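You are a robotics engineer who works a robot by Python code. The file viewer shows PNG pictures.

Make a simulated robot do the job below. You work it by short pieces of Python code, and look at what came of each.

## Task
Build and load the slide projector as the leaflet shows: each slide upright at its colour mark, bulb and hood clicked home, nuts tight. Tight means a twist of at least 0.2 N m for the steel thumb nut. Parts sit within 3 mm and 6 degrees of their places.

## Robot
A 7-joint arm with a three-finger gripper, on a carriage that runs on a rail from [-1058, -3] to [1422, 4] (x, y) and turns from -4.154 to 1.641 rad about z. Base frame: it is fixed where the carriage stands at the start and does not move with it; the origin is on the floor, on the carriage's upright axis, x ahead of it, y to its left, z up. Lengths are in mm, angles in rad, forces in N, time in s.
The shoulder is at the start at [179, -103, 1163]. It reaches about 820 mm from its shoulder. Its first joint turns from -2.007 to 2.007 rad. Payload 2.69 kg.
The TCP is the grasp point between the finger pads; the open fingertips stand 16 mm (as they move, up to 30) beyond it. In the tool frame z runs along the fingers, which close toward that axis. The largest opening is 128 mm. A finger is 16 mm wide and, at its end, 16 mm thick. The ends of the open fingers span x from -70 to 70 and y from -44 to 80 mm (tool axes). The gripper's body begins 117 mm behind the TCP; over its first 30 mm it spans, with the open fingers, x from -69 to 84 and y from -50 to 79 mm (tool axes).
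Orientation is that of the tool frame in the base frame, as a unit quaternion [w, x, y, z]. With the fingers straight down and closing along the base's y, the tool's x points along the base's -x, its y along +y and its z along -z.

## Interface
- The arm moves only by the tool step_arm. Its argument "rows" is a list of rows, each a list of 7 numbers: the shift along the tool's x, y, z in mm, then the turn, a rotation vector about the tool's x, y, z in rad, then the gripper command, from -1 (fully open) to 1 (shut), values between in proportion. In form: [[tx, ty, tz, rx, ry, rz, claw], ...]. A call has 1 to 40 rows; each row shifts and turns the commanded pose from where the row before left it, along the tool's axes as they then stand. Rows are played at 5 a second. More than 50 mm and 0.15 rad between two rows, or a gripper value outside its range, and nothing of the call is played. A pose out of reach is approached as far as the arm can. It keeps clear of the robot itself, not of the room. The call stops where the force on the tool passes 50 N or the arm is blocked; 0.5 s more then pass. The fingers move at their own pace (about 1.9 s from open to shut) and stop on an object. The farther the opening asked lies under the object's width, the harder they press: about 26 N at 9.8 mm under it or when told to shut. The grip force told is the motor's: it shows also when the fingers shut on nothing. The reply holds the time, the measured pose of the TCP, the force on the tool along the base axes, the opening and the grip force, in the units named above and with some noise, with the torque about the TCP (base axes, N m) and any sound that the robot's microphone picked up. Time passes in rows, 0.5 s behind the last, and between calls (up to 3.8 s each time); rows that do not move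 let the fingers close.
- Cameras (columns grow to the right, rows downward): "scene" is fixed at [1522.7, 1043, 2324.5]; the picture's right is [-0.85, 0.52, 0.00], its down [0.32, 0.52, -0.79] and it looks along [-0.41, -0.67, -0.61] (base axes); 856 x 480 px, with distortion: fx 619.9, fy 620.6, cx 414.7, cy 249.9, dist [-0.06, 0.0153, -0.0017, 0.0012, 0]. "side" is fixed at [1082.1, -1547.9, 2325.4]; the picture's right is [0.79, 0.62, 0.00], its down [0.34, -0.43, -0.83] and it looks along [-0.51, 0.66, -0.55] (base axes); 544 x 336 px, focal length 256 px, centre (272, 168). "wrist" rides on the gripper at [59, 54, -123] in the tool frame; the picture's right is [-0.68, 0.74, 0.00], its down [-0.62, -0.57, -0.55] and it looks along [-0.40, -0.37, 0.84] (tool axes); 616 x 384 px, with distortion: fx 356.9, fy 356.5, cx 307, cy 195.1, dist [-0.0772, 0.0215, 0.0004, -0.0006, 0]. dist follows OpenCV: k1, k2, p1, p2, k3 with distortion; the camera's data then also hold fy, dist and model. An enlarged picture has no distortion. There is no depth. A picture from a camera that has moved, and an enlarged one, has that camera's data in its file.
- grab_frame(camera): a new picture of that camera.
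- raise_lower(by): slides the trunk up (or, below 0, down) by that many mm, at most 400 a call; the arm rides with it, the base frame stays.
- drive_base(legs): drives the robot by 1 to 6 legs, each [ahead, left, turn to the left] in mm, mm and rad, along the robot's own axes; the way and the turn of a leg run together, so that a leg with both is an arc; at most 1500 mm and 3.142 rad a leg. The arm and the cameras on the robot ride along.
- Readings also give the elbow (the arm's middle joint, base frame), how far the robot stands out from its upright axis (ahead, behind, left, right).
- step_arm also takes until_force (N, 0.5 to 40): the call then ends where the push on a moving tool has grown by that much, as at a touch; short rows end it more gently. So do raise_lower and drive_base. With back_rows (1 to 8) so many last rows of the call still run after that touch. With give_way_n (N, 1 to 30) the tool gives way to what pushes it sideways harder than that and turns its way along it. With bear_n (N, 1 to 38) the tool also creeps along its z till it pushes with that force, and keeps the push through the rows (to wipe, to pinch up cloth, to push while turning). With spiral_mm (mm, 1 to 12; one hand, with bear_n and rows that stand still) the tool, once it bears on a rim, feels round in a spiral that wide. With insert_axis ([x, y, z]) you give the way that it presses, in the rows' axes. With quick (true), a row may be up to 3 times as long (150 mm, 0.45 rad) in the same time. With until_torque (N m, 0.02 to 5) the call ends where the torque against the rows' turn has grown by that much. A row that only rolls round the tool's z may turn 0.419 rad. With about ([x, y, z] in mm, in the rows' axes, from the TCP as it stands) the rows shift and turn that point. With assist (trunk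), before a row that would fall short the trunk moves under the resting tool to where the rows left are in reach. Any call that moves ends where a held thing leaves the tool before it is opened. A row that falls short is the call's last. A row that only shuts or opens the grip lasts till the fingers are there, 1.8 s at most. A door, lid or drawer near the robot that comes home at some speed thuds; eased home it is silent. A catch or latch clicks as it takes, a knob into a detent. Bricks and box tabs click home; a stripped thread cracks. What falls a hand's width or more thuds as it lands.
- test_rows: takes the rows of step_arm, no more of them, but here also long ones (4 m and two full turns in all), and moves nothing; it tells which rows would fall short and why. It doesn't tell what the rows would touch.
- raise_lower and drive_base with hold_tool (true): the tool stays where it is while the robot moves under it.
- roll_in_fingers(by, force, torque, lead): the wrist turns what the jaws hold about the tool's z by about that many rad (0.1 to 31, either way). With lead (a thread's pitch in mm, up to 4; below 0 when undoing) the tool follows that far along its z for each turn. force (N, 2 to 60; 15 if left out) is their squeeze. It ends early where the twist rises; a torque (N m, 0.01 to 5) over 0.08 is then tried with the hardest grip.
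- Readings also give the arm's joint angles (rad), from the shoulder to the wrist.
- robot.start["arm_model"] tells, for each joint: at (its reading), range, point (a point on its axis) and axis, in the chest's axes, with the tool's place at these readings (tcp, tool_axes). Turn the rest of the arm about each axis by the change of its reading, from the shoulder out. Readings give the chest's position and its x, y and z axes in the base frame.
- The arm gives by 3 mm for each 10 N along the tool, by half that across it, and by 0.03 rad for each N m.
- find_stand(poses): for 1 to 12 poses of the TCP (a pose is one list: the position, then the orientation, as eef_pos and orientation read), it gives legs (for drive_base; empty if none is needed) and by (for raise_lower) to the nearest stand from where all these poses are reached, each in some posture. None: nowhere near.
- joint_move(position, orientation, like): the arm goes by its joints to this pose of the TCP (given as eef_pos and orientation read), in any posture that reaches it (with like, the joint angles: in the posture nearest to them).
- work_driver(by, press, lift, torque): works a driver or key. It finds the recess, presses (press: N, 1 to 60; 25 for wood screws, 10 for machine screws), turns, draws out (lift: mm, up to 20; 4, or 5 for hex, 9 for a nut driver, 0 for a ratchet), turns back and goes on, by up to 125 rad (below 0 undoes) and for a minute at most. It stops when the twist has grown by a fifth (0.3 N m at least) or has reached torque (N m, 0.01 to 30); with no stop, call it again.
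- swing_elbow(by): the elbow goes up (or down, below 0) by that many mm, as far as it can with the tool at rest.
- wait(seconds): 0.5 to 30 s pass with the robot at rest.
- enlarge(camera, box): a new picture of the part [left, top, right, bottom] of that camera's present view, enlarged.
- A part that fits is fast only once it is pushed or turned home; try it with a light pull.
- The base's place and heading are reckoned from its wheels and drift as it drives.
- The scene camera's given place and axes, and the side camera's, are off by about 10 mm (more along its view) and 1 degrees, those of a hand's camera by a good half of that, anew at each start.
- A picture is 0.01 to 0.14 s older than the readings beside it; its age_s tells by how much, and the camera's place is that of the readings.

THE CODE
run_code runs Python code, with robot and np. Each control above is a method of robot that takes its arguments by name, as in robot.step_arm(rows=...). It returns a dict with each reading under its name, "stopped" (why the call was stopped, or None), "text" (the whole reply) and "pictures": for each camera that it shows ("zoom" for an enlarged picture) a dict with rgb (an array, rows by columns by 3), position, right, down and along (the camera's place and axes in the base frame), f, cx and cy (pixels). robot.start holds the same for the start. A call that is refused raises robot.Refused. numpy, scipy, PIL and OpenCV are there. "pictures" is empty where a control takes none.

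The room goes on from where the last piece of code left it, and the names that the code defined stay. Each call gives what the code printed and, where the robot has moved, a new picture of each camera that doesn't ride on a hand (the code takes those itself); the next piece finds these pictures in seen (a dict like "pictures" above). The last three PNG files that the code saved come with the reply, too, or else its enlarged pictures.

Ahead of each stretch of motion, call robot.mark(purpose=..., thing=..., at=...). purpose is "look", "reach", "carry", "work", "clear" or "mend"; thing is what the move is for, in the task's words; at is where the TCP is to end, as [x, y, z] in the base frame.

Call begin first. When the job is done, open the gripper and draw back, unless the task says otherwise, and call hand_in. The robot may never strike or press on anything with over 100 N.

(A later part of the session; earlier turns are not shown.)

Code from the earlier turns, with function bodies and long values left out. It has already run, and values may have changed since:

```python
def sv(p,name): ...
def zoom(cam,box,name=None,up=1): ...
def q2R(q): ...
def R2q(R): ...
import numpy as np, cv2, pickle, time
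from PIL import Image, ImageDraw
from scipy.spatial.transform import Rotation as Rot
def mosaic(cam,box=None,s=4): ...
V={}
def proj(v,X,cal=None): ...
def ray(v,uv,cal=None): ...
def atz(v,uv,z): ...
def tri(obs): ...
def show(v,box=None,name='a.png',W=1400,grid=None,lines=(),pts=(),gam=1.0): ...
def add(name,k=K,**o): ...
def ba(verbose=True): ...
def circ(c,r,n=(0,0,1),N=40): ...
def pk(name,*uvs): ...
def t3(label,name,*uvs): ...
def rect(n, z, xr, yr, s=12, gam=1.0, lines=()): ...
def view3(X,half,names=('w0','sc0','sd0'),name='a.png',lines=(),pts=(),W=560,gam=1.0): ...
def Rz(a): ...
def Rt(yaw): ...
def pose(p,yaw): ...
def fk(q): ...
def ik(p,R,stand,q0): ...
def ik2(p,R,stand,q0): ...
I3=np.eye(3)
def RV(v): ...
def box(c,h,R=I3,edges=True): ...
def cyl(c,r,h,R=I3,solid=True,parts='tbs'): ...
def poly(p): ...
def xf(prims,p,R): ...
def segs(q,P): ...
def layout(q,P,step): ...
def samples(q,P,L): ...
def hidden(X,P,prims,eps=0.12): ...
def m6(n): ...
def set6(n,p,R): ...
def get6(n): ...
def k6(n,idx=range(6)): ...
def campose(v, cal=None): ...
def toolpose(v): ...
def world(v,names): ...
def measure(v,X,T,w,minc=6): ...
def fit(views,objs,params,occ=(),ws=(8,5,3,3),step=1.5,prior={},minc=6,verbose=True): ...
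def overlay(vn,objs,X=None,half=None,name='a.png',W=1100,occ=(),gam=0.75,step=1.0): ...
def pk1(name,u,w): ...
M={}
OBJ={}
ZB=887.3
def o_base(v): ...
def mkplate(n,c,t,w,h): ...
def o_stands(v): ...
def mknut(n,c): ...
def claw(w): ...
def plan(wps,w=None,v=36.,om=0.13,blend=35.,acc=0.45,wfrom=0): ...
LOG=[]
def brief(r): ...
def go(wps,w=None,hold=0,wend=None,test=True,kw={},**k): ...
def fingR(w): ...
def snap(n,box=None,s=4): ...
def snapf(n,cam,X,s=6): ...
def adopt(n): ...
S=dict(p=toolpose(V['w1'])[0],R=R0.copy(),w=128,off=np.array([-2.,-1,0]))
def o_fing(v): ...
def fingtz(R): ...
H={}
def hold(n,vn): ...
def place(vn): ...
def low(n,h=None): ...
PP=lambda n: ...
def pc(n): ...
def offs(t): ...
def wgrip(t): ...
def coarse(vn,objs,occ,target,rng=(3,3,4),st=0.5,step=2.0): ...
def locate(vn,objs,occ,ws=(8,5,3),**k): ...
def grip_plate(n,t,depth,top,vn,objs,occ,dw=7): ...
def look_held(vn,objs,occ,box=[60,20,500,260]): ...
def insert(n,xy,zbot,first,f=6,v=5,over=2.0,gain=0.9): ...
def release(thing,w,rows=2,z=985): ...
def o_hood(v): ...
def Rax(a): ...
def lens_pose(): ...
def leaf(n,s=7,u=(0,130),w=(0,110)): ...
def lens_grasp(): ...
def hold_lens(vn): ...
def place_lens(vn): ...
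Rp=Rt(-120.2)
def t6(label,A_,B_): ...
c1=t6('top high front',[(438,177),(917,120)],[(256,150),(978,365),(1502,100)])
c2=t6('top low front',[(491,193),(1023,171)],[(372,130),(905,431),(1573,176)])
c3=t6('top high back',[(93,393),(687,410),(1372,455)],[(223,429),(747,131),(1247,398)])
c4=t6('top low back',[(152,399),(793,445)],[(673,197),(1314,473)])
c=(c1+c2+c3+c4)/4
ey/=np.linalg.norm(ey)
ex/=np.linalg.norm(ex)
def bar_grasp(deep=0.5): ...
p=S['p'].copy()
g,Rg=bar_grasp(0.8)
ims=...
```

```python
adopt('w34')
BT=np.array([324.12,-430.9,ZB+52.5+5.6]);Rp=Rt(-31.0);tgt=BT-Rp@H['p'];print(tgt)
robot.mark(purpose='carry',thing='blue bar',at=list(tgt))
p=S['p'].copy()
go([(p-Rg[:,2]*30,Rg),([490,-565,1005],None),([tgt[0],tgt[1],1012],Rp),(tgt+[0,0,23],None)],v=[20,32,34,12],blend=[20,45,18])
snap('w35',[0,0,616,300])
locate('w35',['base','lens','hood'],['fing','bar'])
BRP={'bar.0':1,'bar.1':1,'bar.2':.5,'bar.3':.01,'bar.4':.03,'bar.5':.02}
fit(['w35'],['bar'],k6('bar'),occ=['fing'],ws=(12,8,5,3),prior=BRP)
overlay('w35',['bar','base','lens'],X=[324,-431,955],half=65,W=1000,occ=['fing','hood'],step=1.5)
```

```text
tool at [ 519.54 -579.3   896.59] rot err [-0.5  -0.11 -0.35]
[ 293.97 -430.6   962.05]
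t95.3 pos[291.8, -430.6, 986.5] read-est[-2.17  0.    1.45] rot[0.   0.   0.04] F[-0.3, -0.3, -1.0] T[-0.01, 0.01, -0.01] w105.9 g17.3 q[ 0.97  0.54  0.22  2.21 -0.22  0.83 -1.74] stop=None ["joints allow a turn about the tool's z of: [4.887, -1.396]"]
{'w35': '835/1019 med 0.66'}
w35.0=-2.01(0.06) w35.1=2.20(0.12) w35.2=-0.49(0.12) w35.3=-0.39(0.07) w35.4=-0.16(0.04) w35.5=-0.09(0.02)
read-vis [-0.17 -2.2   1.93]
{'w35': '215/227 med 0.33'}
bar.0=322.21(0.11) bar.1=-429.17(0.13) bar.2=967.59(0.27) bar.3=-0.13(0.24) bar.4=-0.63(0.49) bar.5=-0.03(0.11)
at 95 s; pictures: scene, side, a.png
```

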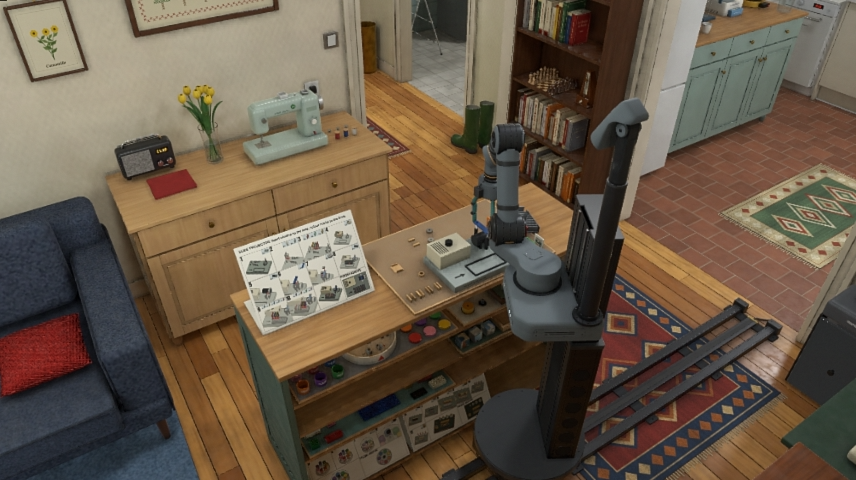

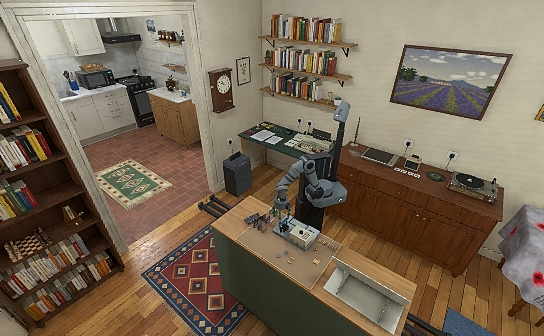

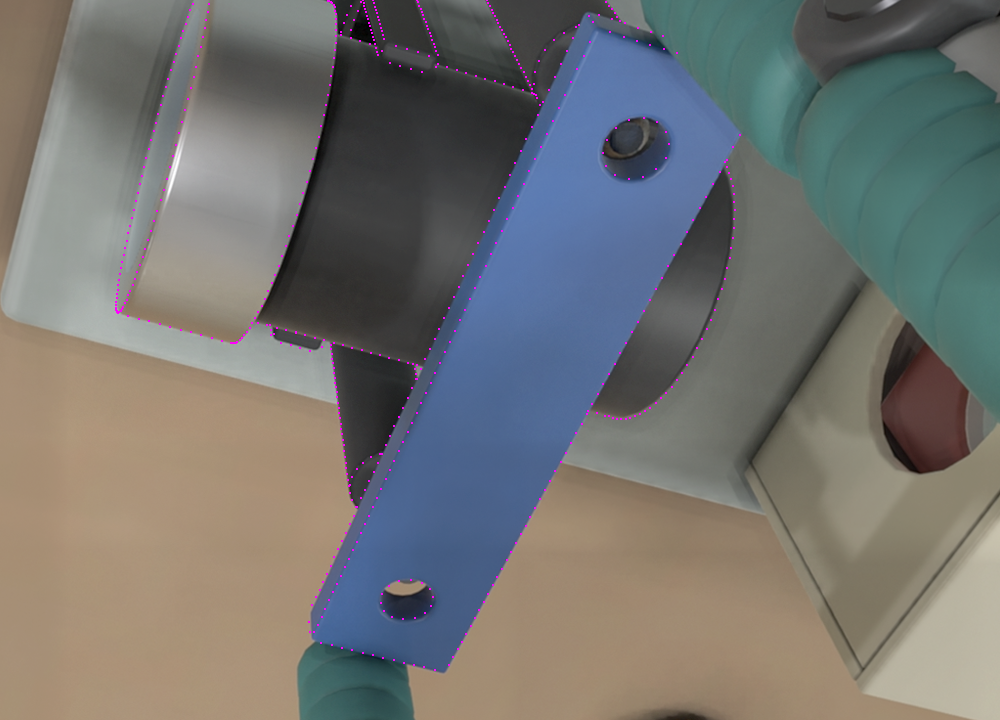

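```python
adopt('w35');hold('bar','w35');d=BT-get6('bar')[0];p=S['p'].copy()
go([(p+[d[0],d[1],-2.0],None)],v=3,test=False)
snap('w36',[0,0,616,300])
locate('w36',['base','lens','hood'],['fing','bar'])
fit(['w36'],['bar'],k6('bar'),occ=['fing'],ws=(6,4,3),prior={**BRP,'bar.2':.2})
overlay('w36',['bar','base','lens'],X=[324,-431,955],half=65,W=700,occ=['fing','hood'],step=1.5)
```

```text
tool at [ 291.97 -428.4   984.57] rot err [-0.39 -0.16 -0.09]
held at [-26.2   15.03  17.07]
t96.9 pos[295.6, -430.6, 983.5] read-est[ 1.73 -0.47  0.93] rot[0.   0.   0.04] F[-0.3, -0.4, -0.3] T[0.0, -0.01, 0.03] w105.9 g17.3 q[ 0.96  0.54  0.22  2.21 -0.21  0.82 -1.72] stop=None ["joints allow a turn about the tool's z of: [4.887, -1.396]"]
{'w36': '931/1129 med 0.80'}
w36.0=1.06(0.06) w36.1=1.05(0.11) w36.2=-0.06(0.11) w36.3=-0.34(0.07) w36.4=-0.15(0.04) w36.5=-0.10(0.02)
read-vis [ 0.66 -1.53  1.  ]
{'w36': '213/226 med 0.33'}
bar.0=325.20(0.07) bar.1=-429.89(0.10) bar.2=965.46(0.17) bar.3=-0.05(0.20) bar.4=-0.73(0.46) bar.5=-0.03(0.09)
at 97 s; pictures: scene, side, a.png
```

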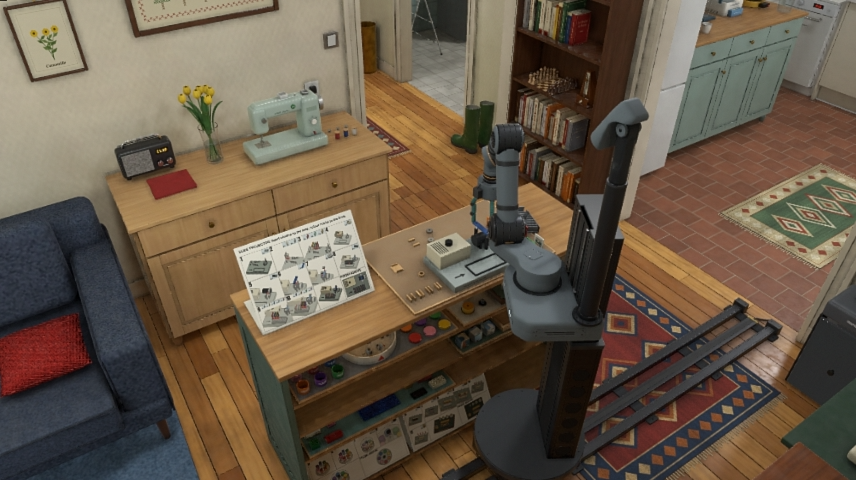

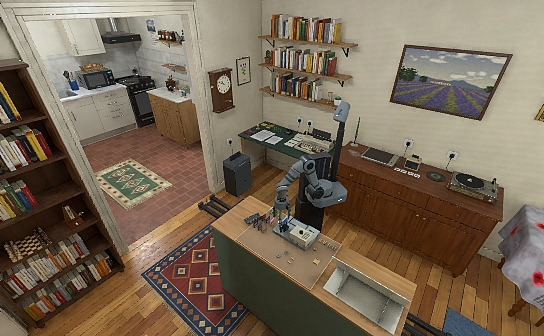

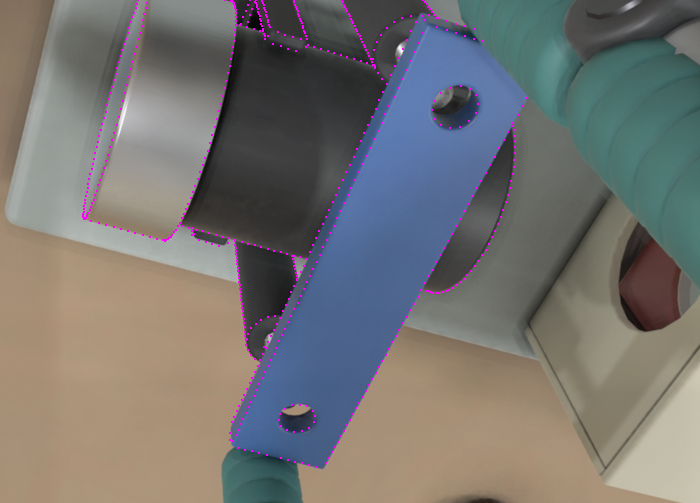

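```python
adopt('w36');hold('bar','w36');d=BT-get6('bar')[0];d[:2]*=0.7;p=S['p'].copy()
go([(p+[d[0],d[1],-0.8],None),(p+d+[0,0,-2.5],None)],v=[2,4],blend=0.5,test=False,kw=dict(until_force=5))
snap('w37',[0,0,616,300])
locate('w37',['base','lens','hood'],['fing','bar'])
fit(['w37'],['bar'],k6('bar'),occ=['fing'],ws=(8,5,3),prior=BRP)
overlay('w37',['bar','base','lens'],X=[324,-431,945],half=65,W=700,occ=['fing','hood'],step=1.5)
```

```text
tool at [ 294.94 -429.07  982.5 ] rot err [-0.34 -0.15 -0.1 ]
held at [-26.24  15.    17.13]
t99.2 pos[293.7, -431.8, 962.0] read-est[-1.  -1.5  0. ] rot[0.   0.   0.04] F[-0.2, 0.9, 0.8] T[-0.01, -0.01, -0.01] w105.9 g17.3 q[ 0.96  0.56  0.28  2.24 -0.19  0.72 -1.7 ] stop=stopped in row 8: the force on the tool changed by as much as was asked; the commanded pose now lies on the row's line, as far along as the tool got ["joints allow a turn about the tool's z of: [4.887, -1.571]", "stopped in row 8: the force on the tool changed by as much as was asked; the commanded pose now lies on the row's line, as far along as the tool got"]
{'w37': '810/963 med 0.98'}
w37.0=-0.79(0.06) w37.1=0.43(0.08) w37.2=0.38(0.10) w37.3=-0.47(0.07) w37.4=-0.23(0.06) w37.5=-0.10(0.02)
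read-vis [-0.21 -1.93 -0.38]
{'w37': '207/226 med 0.31'}
bar.0=324.38(0.11) bar.1=-430.75(0.14) bar.2=945.36(0.28) bar.3=-0.15(0.26) bar.4=0.65(0.46) bar.5=-0.12(0.12)
at 99 s; pictures: scene, side, a.png
```

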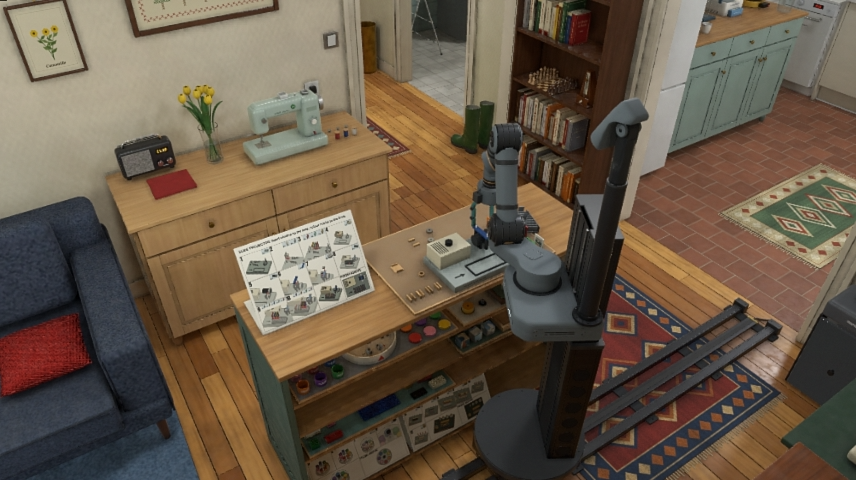

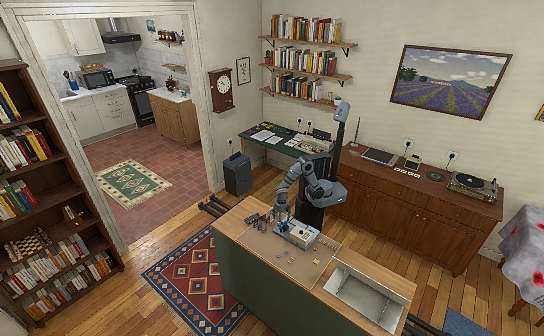

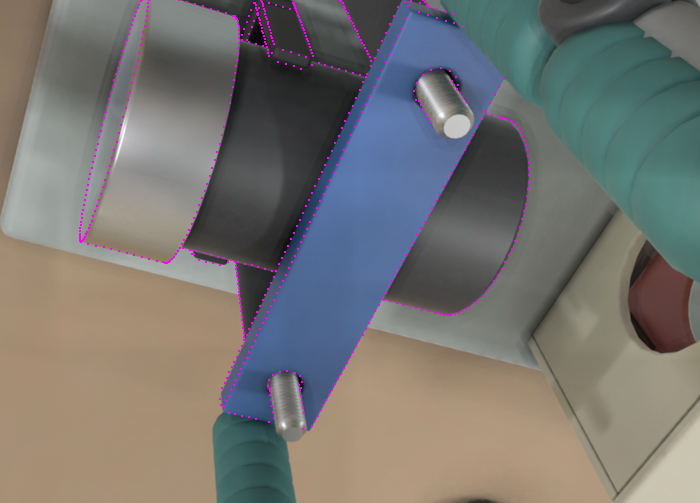

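```python
adopt('w37')
release('blue bar',118,z=1000)
g=np.array([M['nutA.0'],M['nutA.1'],860.8+29.5])
robot.mark(purpose='reach',thing='thumb nut',at=list(g))
p=S['p'].copy()
go([([p[0],p[1],1008],None),([g[0]-15,g[1]+5,1000],Rt(-30)),(g+[0,0,24],None)],w=42,wfrom=45,v=[30,36,30],blend=[18,50])
snap('w38',[0,0,616,300])
M.update(studx=324.12,studtr=2.1)
OBJ['studs']=lambda v:[q for s in(-1,1) for q in (cyl([M['studx'],M['posty']+34*s,ZB+M['studh']-0.2],M['studtr'],0.2,parts='t'),cyl([M['studx'],M['posty']+34*s,947],3,ZB+M['studh']-948.2,parts='s'))]
M['studh']=70.5
fit(['w0','w31','w32','w37','w28'],['studs'],['studx','posty','studh','studtr'],occ=['fing'],ws=(6,4,3),step=0.7)
locate('w38',['nutA','nutB'],['fing'])
view3([454.4,-578.3,864],20,names=('w33','w38','sc_10'),name='a.png',W=450,gam=0.6)
overlay('w38',['nutA','nutB'],W=800,occ=['fing'],step=1,name='b.png')
```

```text
tool at [ 293.91 -429.87  962.38] rot err [-0.47 -0.23 -0.1 ]
t100.2 pos[293.7, -431.8, 962.0] read-est[-0.21 -1.93 -0.38] rot[0.   0.   0.04] F[0.2, -0.2, 0.2] T[-0.02, 0.0, -0.01] w118.0 g0.1 q[ 0.96  0.56  0.28  2.24 -0.19  0.72 -1.7 ] stop=None ['mean force: [0.1, 0.1, 0.14]', "joints allow a turn about the tool's z of: [4.887, -1.571]"]
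t102.8 pos[453.6, -577.9, 916.9] read-est[-0.75  0.45  2.6 ] rot[-0.39 -0.13 -0.27] F[-0.3, 0.0, -0.1] T[-0.01, -0.05, 0.05] w42.6 g0.0 q[ 0.72  0.33  0.7   1.69 -0.23  0.87 -1.29] stop=None ["joints allow a turn about the tool's z of: [4.538, -1.745]"]
{'w0': '83/84 med 0.96', 'w31': '30/42 med 1.11', 'w32': '26/42 med 0.51', 'w37': '67/84 med 0.38', 'w28': '29/42 med 0.31'}
studx=324.15(0.04) posty=-430.95(0.03) studh=70.95(0.14) studtr=2.36(0.06)
{'w38': '71/76 med 0.87'}
w38.0=-0.27(0.20) w38.1=0.15(0.36) w38.2=-0.77(0.75) w38.3=-0.58(0.17) w38.4=-0.24(0.17) w38.5=-0.26(0.17)
read-vis [-0.48  0.3   3.37]
at 103 s; pictures: scene, side, a.png, b.png
```

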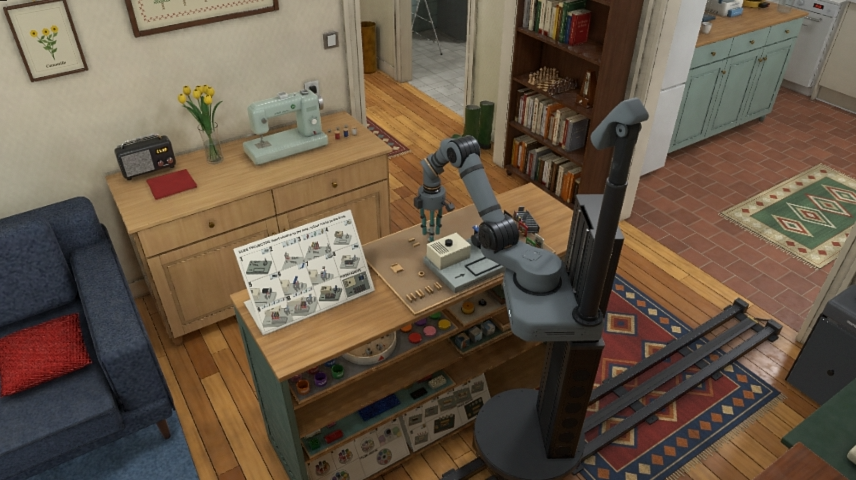

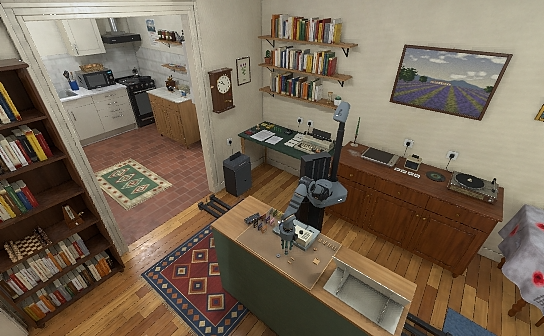

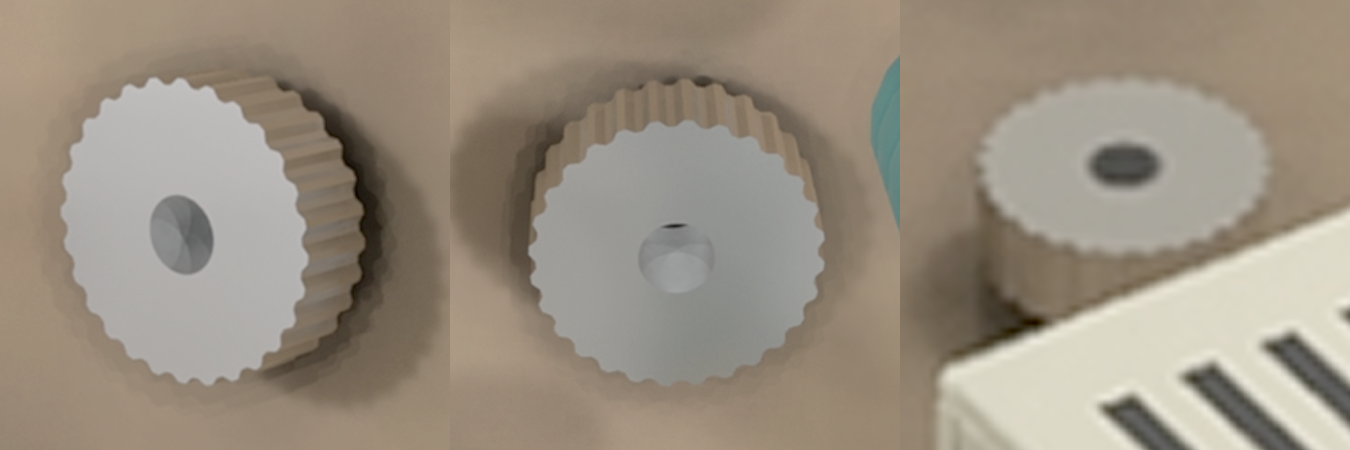

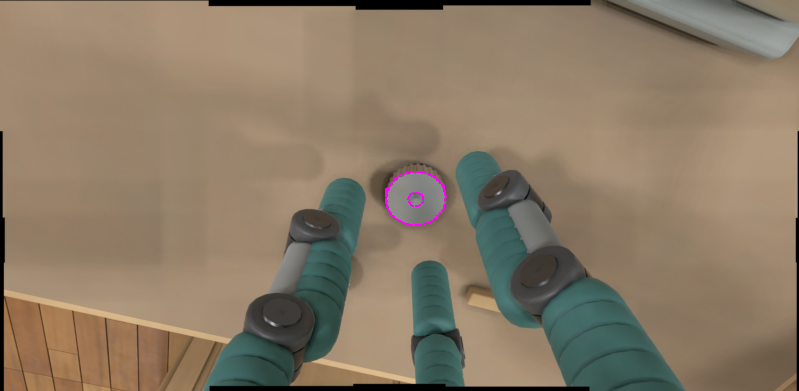

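```python
def fixed_fit(vn,X,objs=(),extra=(),occ=(),cams=('side','scene'),**k):
    ns=[]
    for c in cams:
        n=vn+c;snapf(n,c,X);V[n]['link']=vn;ns.append(n)
    fit([vn]+ns,['fing']+list(objs),k6(vn)+list(extra),occ=occ,ws=(6,4,3),step=0.8,prior={f'{vn}.3':.003,f'{vn}.4':.003,f'{vn}.5':.003},**k)
    return ns
ns=fixed_fit('w38',S['p']-[0,0,25],['nutA'],occ=['hood'])
ims=[np.array(overlay(n,['nutA','fing'],X=S['p']-[0,0,25],half=50,W=500,name=None,step=2).resize((500,360))) for n in ns]
Image.fromarray(np.hstack(ims)).save('b.png')
```

```text
{'w38': '287/302 med 0.65', 'w38side': '240/240 med 0.19', 'w38scene': '276/288 med 0.26'}
w38.0=-0.88(0.12) w38.1=1.32(0.14) w38.2=2.12(0.20) w38.3=-0.57(0.16) w38.4=-0.19(0.15) w38.5=-0.27(0.14)
at 103 s; pictures: b.png
```

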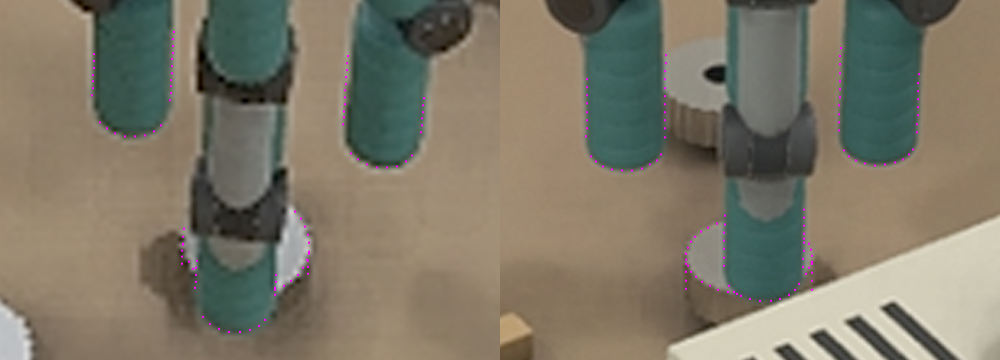

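```python
adopt('w38')
g=np.array([M['nutA.0'],M['nutA.1'],860.5+29.6])
go([(g+[0,0,12],None),(g,None)],v=14,blend=5,hold=4,wend=18,test=False)
snap('w39',[200,60,420,260]);locate('w39',['nutA'],['fing'])
ns=fixed_fit('w39',S['p']-[0,0,25],['nutA'],extra=k6('nutA',[0,1]),occ=['hood'])
adopt('w39');hold('nutA','w39')
STB=np.array([324.15,-464.95,ZB+71]);STF=np.array([324.15,-396.95,ZB+71])
tgt=STB+[0,0,13]-S['R']@H['p']
robot.mark(purpose='carry',thing='thumb nut',at=list(tgt))
p=S['p'].copy()
go([([p[0]-15,p[1]+5,1008],None),([tgt[0],tgt[1],1012],None),(tgt+[0,0,5],None)],v=[32,34,10],blend=[60,12])
snap('w40',[0,0,616,300])
locate('w40',['base','lens','hood','bar','studs'],['fing','nutA'])
NP=lambda n:{n+'.0':.5,n+'.1':.5,n+'.2':.2,n+'.3':.01,n+'.4':.01,n+'.5':1e-4}
fit(['w40'],['nutA'],k6('nutA'),occ=['fing'],ws=(8,5,3),prior=NP('nutA'),step=0.6)
overlay('w40',['bar','nutA','studs','lens'],X=STB,half=45,W=800,occ=['fing','hood'],step=1.)
```

```text
tool at [ 453.47 -577.03  916.42] rot err [-0.57 -0.19 -0.27]
t105.2 pos[454.2, -581.1, 889.0] read-est[-0.15 -2.75 -1.1 ] rot[-0.11  0.03  0.2 ] F[-0.2, 0.0, 0.4] T[0.0, 0.01, 0.0] w24.5 g16.2 q[ 0.71  0.33  0.77  1.68 -0.2   0.8  -1.28] stop=None ['mean force: [-0.28, -0.16, -0.36]', "joints allow a turn about the tool's z of: [4.538, -1.92]"]
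{'w39': '35/44 med 1.57'}
w39.0=0.18(0.24) w39.1=-0.00(0.62) w39.2=-2.03(1.07) w39.3=-0.38(0.17) w39.4=-0.13(0.17) w39.5=0.07(0.17)
read-vis [-0.33 -2.75  0.93]
{'w39': '172/208 med 1.07', 'w39side': '182/183 med 0.32', 'w39scene': '59/152 med 0.80'}
w39.0=0.56(0.24) w39.1=-0.83(0.32) w39.2=-2.82(0.42) w39.3=-0.40(0.17) w39.4=-0.13(0.17) w39.5=0.06(0.17) nutA.0=454.46(0.24) nutA.1=-578.91(0.38)
tool at [ 454.91 -579.18  887.28] rot err [-0.4  -0.13  0.06]
held at [ 0.61  0.1  16.92]
t107.8 pos[326.6, -468.9, 1010.1] read-est[-1.  -1.5  0. ] rot[-0.67 -0.29  0.45] F[-0.2, -0.8, -0.5] T[-0.01, 0.01, -0.01] w17.5 g0.1 q[ 0.93  0.45  0.23  2.05 -0.25  0.99 -1.68] stop=stopped in row 11: the held thing left the tool; the commanded pose is now the measured one ["joints allow a turn about the tool's z of: [4.887, -1.571]", 'heard: thud', 'stopped in row 11: the held thing left the tool; the commanded pose is now the measured one']
{'w40': '1058/1224 med 0.46'}
w40.0=-0.95(0.04) w40.1=-1.68(0.10) w40.2=0.60(0.08) w40.3=-1.04(0.06) w40.4=-0.36(0.03) w40.5=0.26(0.02)
read-vis [-0.05  0.18 -0.6 ]
{'w40': '6/67 med 1.36'}
nutA.0=326.44(0.36) nutA.1=-469.22(0.29) nutA.2=993.81(0.19) nutA.3=-0.66(0.57) nutA.4=-0.25(0.57) nutA.5=0.20(0.01)
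at 108 s; pictures: scene, side, a.png
```

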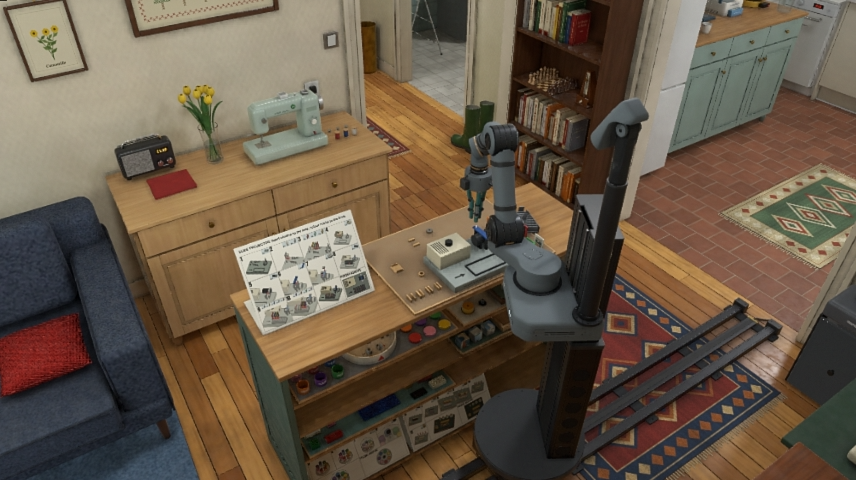

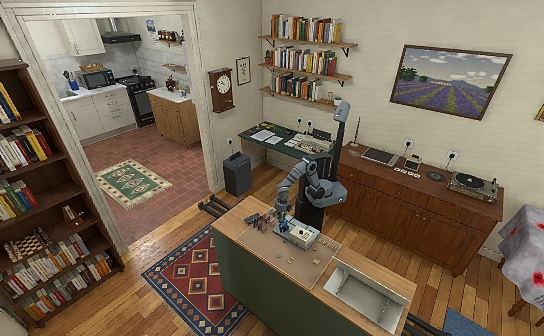

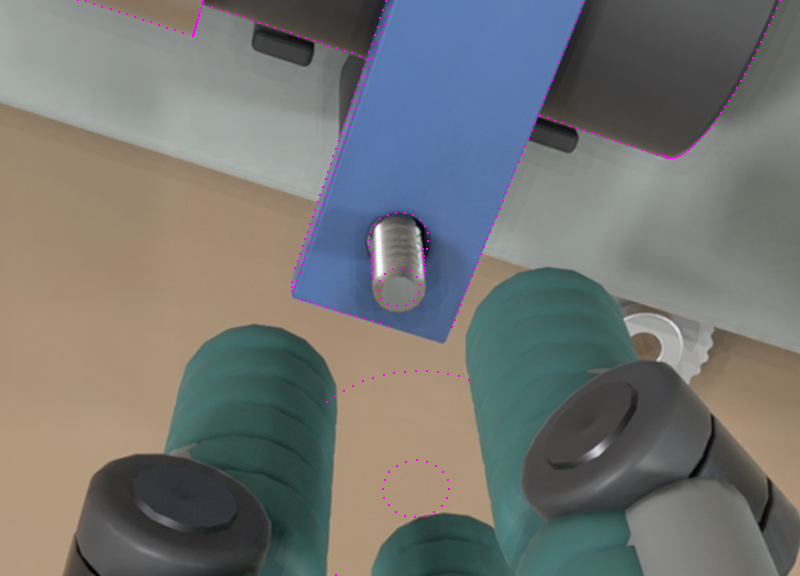

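```python
H.clear();adopt('w40')
snapf('sd_11','side',[380,-500,870]);snapf('sc_11','scene',[380,-500,870])
view3([385,-505,865],50,names=('w40','sd_11','sc_11'),name='a.png',W=560,gam=0.7)
view3([454.4,-578.3,866],32,names=('w39','w39side','w39scene'),name='b.png',W=560,gam=0.7)
```

```text
tool at [ 326.65 -469.08 1010.7 ] rot err [-1.04 -0.36  0.26]
at 108 s; pictures: a.png, b.png
```

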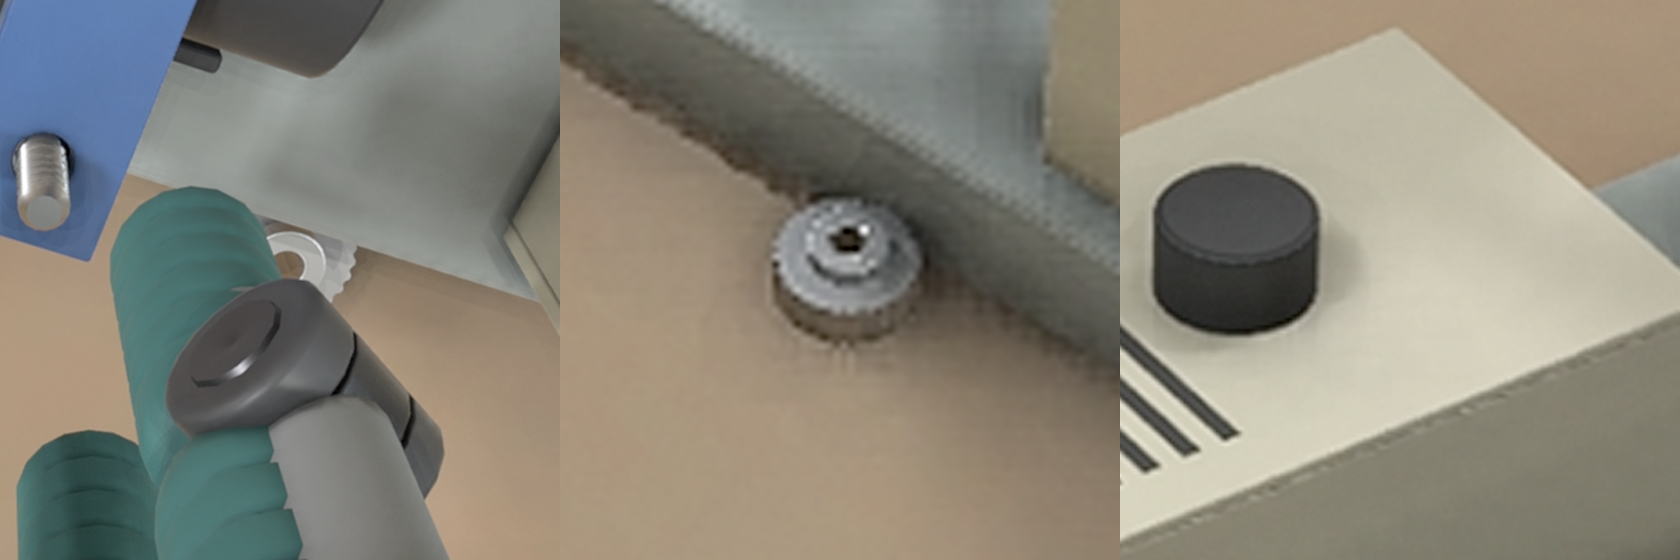

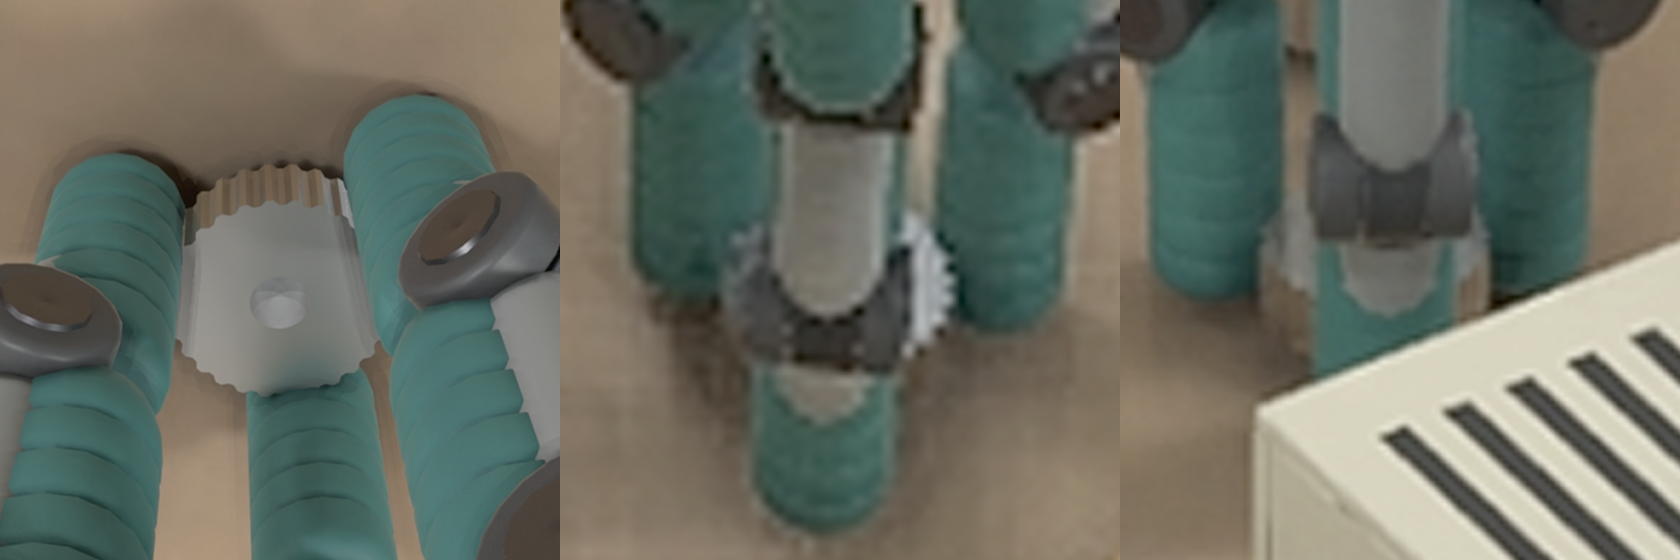

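```python
M.update(nuth=9.,nuthr=3.3)
def mknut(n):
    OBJ[n]=lambda v,n=n: xf([cyl([0,0,-M['nuth']],M['nutr'],M['nuth'],parts='tsb'),cyl([0,0,-10],M['nuthr'],10,solid=False,parts='t'),cyl([0,0,-13],7,13-M['nuth'],parts='')],*get6(n))
mknut('nutA');mknut('nutB')
set6('nutA',np.array([454.35,-578.35,870.35]),I3)
fit(['w0','w2','w26','w33','w38','sc0'],['nutA','nutB'],['nuth','nutr','nuthr'],occ=['fing'],ws=(8,5,3),step=0.7)
fit(['w39','w39side','w39scene'],['nutA','fing'],k6('nutA',range(5))+k6('w39',range(3))+['w39_f0ang','w39_f1ang','w39_f2ang','w39_dR0','w39_dR1','w39_dR2'],occ=['hood'],ws=(14,10,6,4,3),step=0.6,prior={'nutA.3':.3,'nutA.4':.3})
ims=[np.array(overlay(n,['nutA','fing'],X=[454.4,-578.3,866],half=30,W=560,name=None,step=1.).resize((560,403))) for n in ('w39','w39side','w39scene')]
Image.fromarray(np.hstack(ims)).save('b.png')
print(LOG[-2][2]['text']);print(LOG[-1][2]['text'])
```

```text
{'w0': '425/448 med 0.29', 'w2': '418/448 med 0.53', 'w26': '290/311 med 0.92', 'w33': '400/420 med 1.05', 'w38': '192/219 med 1.04', 'sc0': '430/448 med 0.19'}
nuth=9.02(0.05) nutr=12.75(0.02) nuthr=3.28(0.03)
{'w39': '279/312 med 0.51', 'w39side': '263/279 med 0.18', 'w39scene': '235/255 med 0.27'}
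nutA.0=455.97(0.15) nutA.1=-581.51(0.23) nutA.2=870.37(0.39) nutA.3=1.32(0.76) nutA.4=-0.33(0.91) w39.0=1.75(0.14) w39.1=-2.41(0.20) w39.2=-1.11(0.34) w39_f0ang=-1.30(0.55) w39_f1ang=-1.11(1.32) w39_f2ang=-0.55(0.57) w39_dR0=-0.62(0.12) w39_dR1=-0.17(0.39) w39_dR2=-0.36(0.15)
time: 105.2
eef_pos: [454.2, -581.1, 889.0]
orientation: [0.0, 0.257, 0.966, -0.001]
force: [-0.2, 0.0, 0.4]
mean force: [-0.28, -0.16, -0.36]
ft_torque: [0.0, 0.01, 0.0]
grip_width: 24.5
grip_force: 16.2
joint angles: [0.709, 0.333, 0.771, 1.679, -0.204, 0.799, -1.279]
elbow: [457.4, -404.8, 1328.5]
joints allow a turn about the tool's z of: [4.538, -1.92]
trunk travel left (down, up): [-762.0, 228.0]
robot x, y, heading: [357.2, 0.2, -0.546]
stands out: [1149.0, 1454.0, 766.0, 951.0]
chest position: [360.5, -0.1, 1145.0]
chest axes: [[0.8554, -0.518, 0.0], [0.518, 0.8554, 0.0], [0.0, 0.0, 1.0]]
time: 107.8
eef_pos: [326.6, -468.9, 1010.1]
orientation: [0.004, 0.255, 0.967, -0.005]
force: [-0.2, -0.8, -0.5]
ft_torque: [-0.01, 0.01, -0.01]
grip_width: 17.5
grip_force: 0.1
joint angles: [0.927, 0.45, 0.234, 2.049, -0.253, 0.993, -1.677]
elbow: [393.1, -280.8, 1416.9]
joints allow a turn about the tool's z of: [4.887, -1.571]
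trunk travel left (down, up): [-762.0, 228.0]
robot x, y, heading: [357.2, 0.2, -0.546]
stands out: [1149.0, 1454.0, 766.0, 951.0]
chest position: [360.6, 0.1, 1145.0]
chest axes: [[0.8554, -0.518, 0.0], [0.518, 0.8554, -0.0001], [0.0001, 0.0001, 1.0]]
heard: thud
stopped in row 11: the held thing left the tool; the commanded pose is now the measured one
at 108 s; pictures: b.png
```

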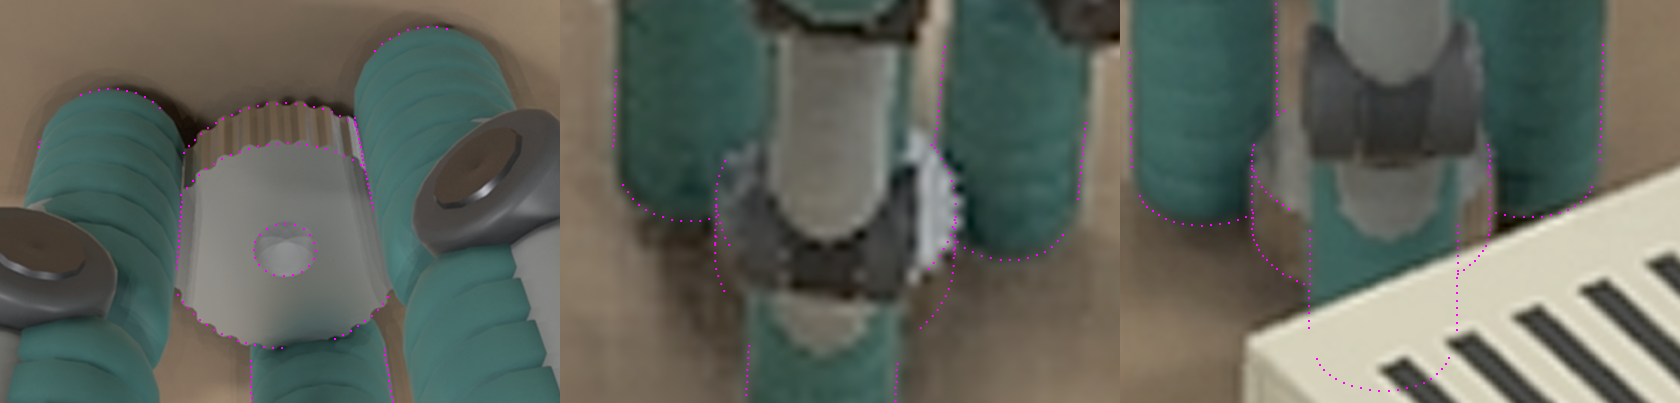

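```python
S['R']=q2R(S['last']['orientation'])
g=np.array([M['nutB.0'],M['nutB.1'],859.0+29.6])
robot.mark(purpose='reach',thing='thumb nut',at=list(g))
go([([g[0]-15,g[1]+25,975],Rt(-30)),(g+[0,0,24],None)],w=42,v=[36,26],blend=[45])
snap('w41',[0,0,616,300]);locate('w41',['nutB'],['fing'])
ns=fixed_fit('w41',S['p']-[0,0,25],['nutB'],occ=['hood'])
ims=[np.array(overlay(n,['nutB','fing'],X=S['p']-[0,0,35],half=50,W=500,name=None,step=2).resize((500,360))) for n in ['w41']+ns]
Image.fromarray(np.hstack(ims)).save('b.png')
```

```text
t110.2 pos[424.6, -632.9, 912.7] read-est[-0.72  0.57  0.1 ] rot[ 0.03  0.11 -0.27] F[-0.7, 0.5, 0.0] T[-0.01, 0.0, 0.02] w41.8 g0.1 q[ 0.83  0.24  0.87  1.34 -0.3   1.09 -1.38] stop=None ["joints allow a turn about the tool's z of: [4.712, -1.745]"]
{'w41': '88/100 med 0.75'}
w41.0=0.14(0.18) w41.1=-1.10(0.31) w41.2=-2.09(0.65) w41.3=-0.29(0.17) w41.4=-0.07(0.17) w41.5=-0.26(0.17)
read-vis [-0.86  1.67  2.19]
{'w41': '331/350 med 0.73', 'w41side': '240/244 med 0.18', 'w41scene': '326/341 med 0.16'}
w41.0=-0.13(0.11) w41.1=-0.04(0.14) w41.2=0.11(0.19) w41.3=-0.26(0.16) w41.4=-0.07(0.15) w41.5=-0.27(0.15)
at 110 s; pictures: scene, side, b.png
```

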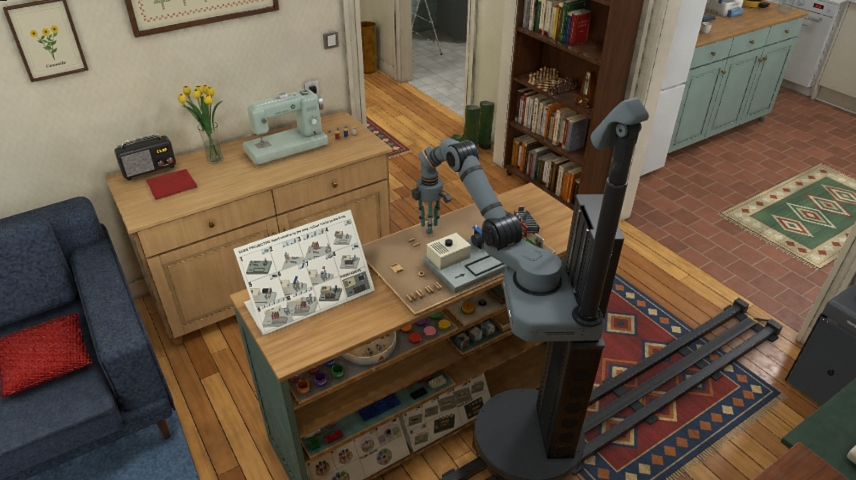

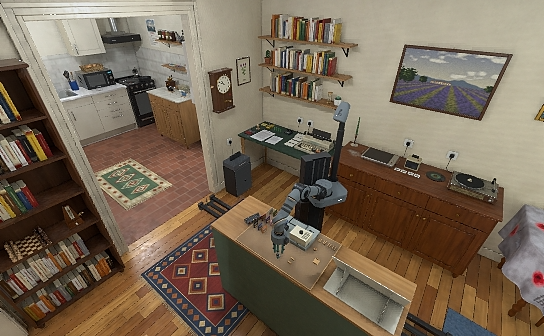

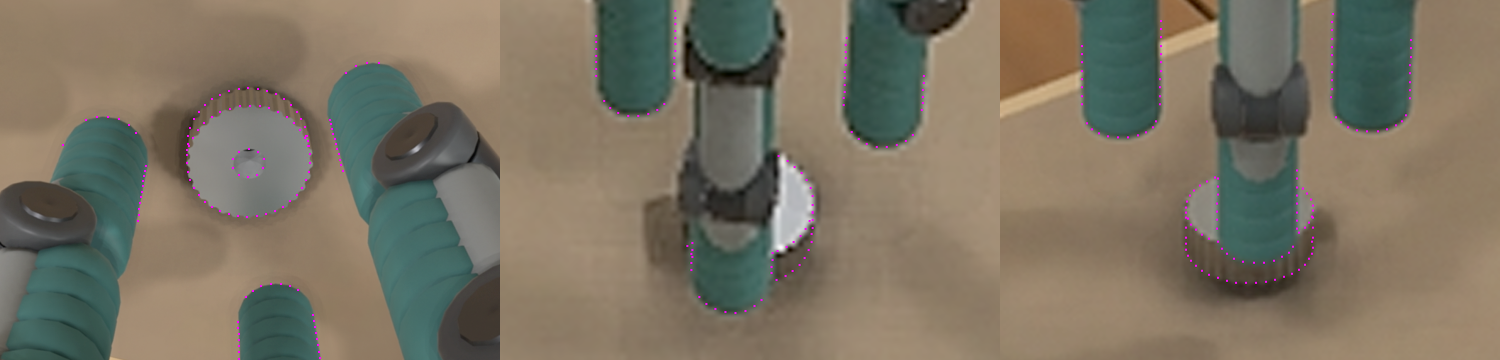

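```python
adopt('w41')
go([(g+[0,0,10],None),(g,None)],v=10,blend=4,hold=4,wend=14,test=False)
def nutlook(vn,n):
    snap(vn,[240,90,394,200])
    if H: place(vn)
    fit([vn],[n],k6(n,range(5)),occ=['fing'],ws=(14,10,6,4,3),step=0.5,prior={n+'.0':1,n+'.1':1,n+'.2':2,n+'.3':.2,n+'.4':.2},verbose='short')
    hold(n,vn);print('tilt in hand',np.degrees(H['R'][:2,2]))
nutlook('w42','nutB')
robot.mark(purpose='carry',thing='thumb nut',at=[324.15,-464.95,990])
go([(S['p']+[0,0,6],None)],v=6,test=False);nutlook('w43','nutB')
r=robot.wait(seconds=1.0);brief(r);nutlook('w44','nutB')
ims=[np.array(overlay(n,['fing'],X=V[n]['T'][0]-[0,0,22],half=22,W=500,name=None,step=2).resize((500,360))) for n in ['w42','w43','w44']]
Image.fromarray(np.hstack(ims)).save('b.png')
```

```text
tool at [ 425.19 -633.5   912.71] rot err [-0.26 -0.07 -0.27]
t113.1 pos[424.1, -635.6, 887.9] read-est[-1.22 -2.13 -0.7 ] rot[ 0.    0.   -0.27] F[-0.6, 0.4, -0.3] T[-0.01, 0.0, -0.02] w24.6 g25.9 q[ 0.82  0.25  0.92  1.34 -0.27  1.02 -1.36] stop=None ['mean force: [-0.16, 0.22, 0.2]', "joints allow a turn about the tool's z of: [4.712, -1.745]"]
{'w42': '124/171 med 1.00'}
held at [-0.52 -0.45 17.81]
tilt in hand [ 0.97 -1.96]
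t114.0 pos[424.7, -634.8, 892.5] read-est[-0.62 -1.33 -2.1 ] rot[ 0.03  0.11 -0.27] F[0.4, -0.5, -0.5] T[0.02, 0.01, -0.02] w24.6 g25.8 q[ 0.82  0.25  0.91  1.34 -0.28  1.04 -1.36] stop=None ["joints allow a turn about the tool's z of: [4.712, -1.745]"]
{'w43': '127/172 med 1.06'}
held at [-0.64 -0.5  18.05]
tilt in hand [ 0.98 -2.01]
t115.0 pos[424.7, -634.9, 892.4] read-est[-0.62 -1.43 -2.2 ] rot[ 0.    0.   -0.27] F[-0.1, 0.8, -0.8] T[0.02, 0.02, 0.0] w24.6 g25.5 q[ 0.82  0.25  0.91  1.34 -0.28  1.04 -1.36] stop=None ['mean force: [0.22, 0.2, -0.17]']
{'w44': '127/172 med 1.06'}
held at [-0.68 -0.55 18.17]
tilt in hand [ 1.   -1.99]
at 115 s; pictures: scene, side, b.png
```

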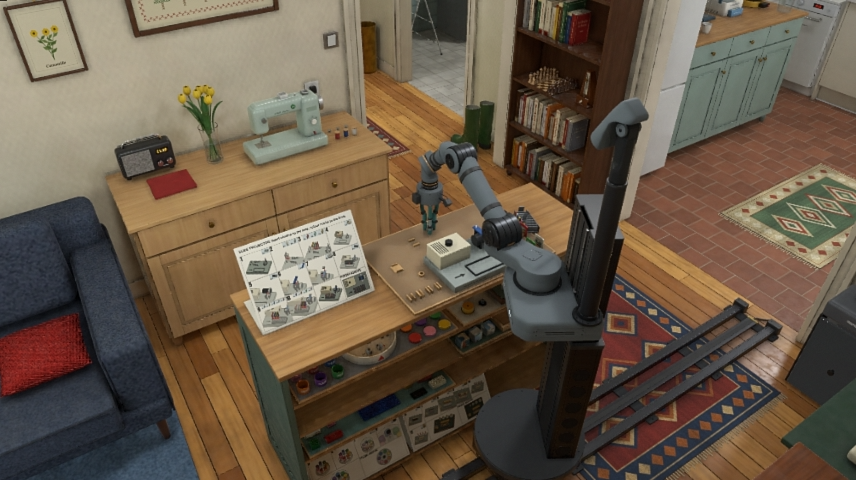

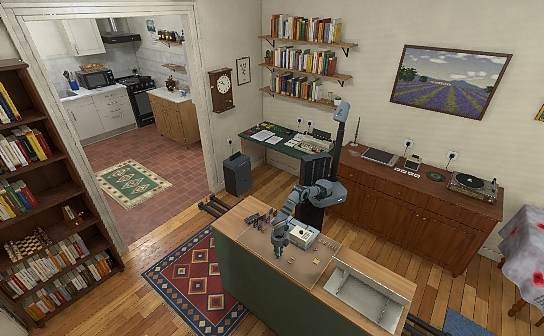

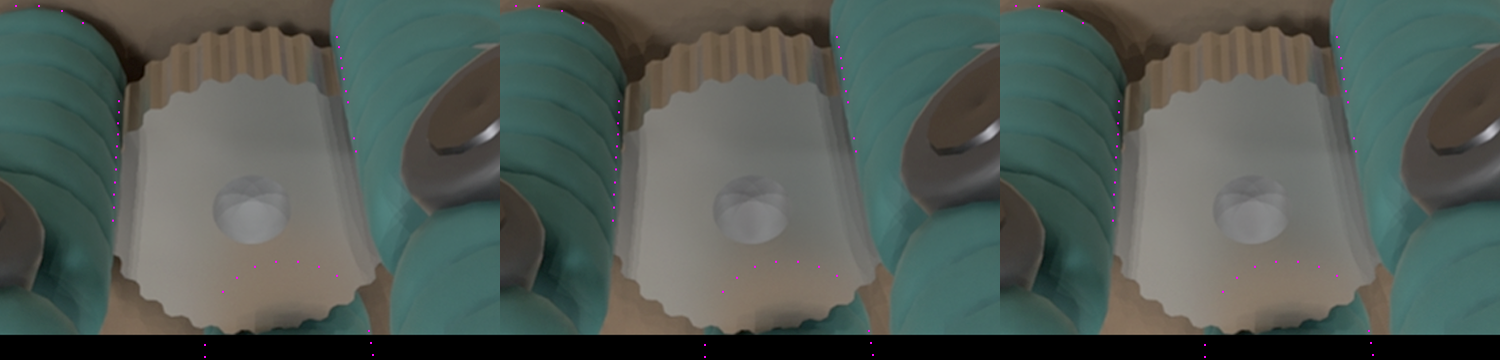

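```python
S['p']=S['p']+[0.3,0,-1.5]
H['p']=np.array([-0.1,-0.2,17.6]);H['R']=S['R'].T@I3
tgt=STB+[0,0,13]-S['R']@H['p']
p=S['p'].copy()
go([([p[0]-20,p[1]+35,1000],None),([tgt[0],tgt[1],1006],None),(tgt+[0,0,5],None)],v=[22,24,8],blend=[70,10],acc=0.3)
snap('w45',[0,0,616,300])
locate('w45',['base','lens','hood','bar','studs'],['fing','nutB'])
fit(['w45'],['nutB'],k6('nutB'),occ=['fing'],ws=(8,5,3),prior=NP('nutB'),step=0.6)
ns=fixed_fit('w45',STB,['nutB','studs','bar','lens'],extra=k6('nutB',range(3)),cams=('side',))
ims=[np.array(overlay(n,['nutB','studs','bar'],X=STB+[0,0,8],half=36,W=600,name=None,step=1,occ=['fing']).resize((600,432))) for n in ['w45']+ns]
Image.fromarray(np.hstack(ims)).save('b.png')
```

```text
t118.4 pos[324.3, -464.8, 996.8] read-est[ 0.14 -0.07  2.9 ] rot[ 0.    0.   -0.27] F[1.4, 0.8, -0.3] T[0.01, -0.01, 0.05] w24.6 g26.2 q[ 0.93  0.46  0.26  2.09 -0.25  0.93 -1.64] stop=None ["joints allow a turn about the tool's z of: [4.887, -1.571]"]
{'w45': '1032/1162 med 0.59'}
w45.0=-0.36(0.04) w45.1=0.69(0.06) w45.2=2.81(0.09) w45.3=-0.38(0.05) w45.4=-0.09(0.03) w45.5=-0.42(0.01)
read-vis [ 0.49 -0.76  0.09]
{'w45': '130/151 med 1.67'}
nutB.0=324.06(0.08) nutB.1=-464.46(0.12) nutB.2=979.12(0.19) nutB.3=-0.35(0.46) nutB.4=-0.11(0.50) nutB.5=-0.42(0.01)
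{'w45': '992/1100 med 0.47', 'w45side': '913/1056 med 0.33'}
w45.0=-0.56(0.08) w45.1=0.59(0.09) w45.2=3.12(0.10) w45.3=-0.22(0.08) w45.4=-0.31(0.08) w45.5=-0.34(0.04) nutB.0=324.08(0.13) nutB.1=-464.75(0.26) nutB.2=979.21(0.50)
at 118 s; pictures: scene, side, b.png
```

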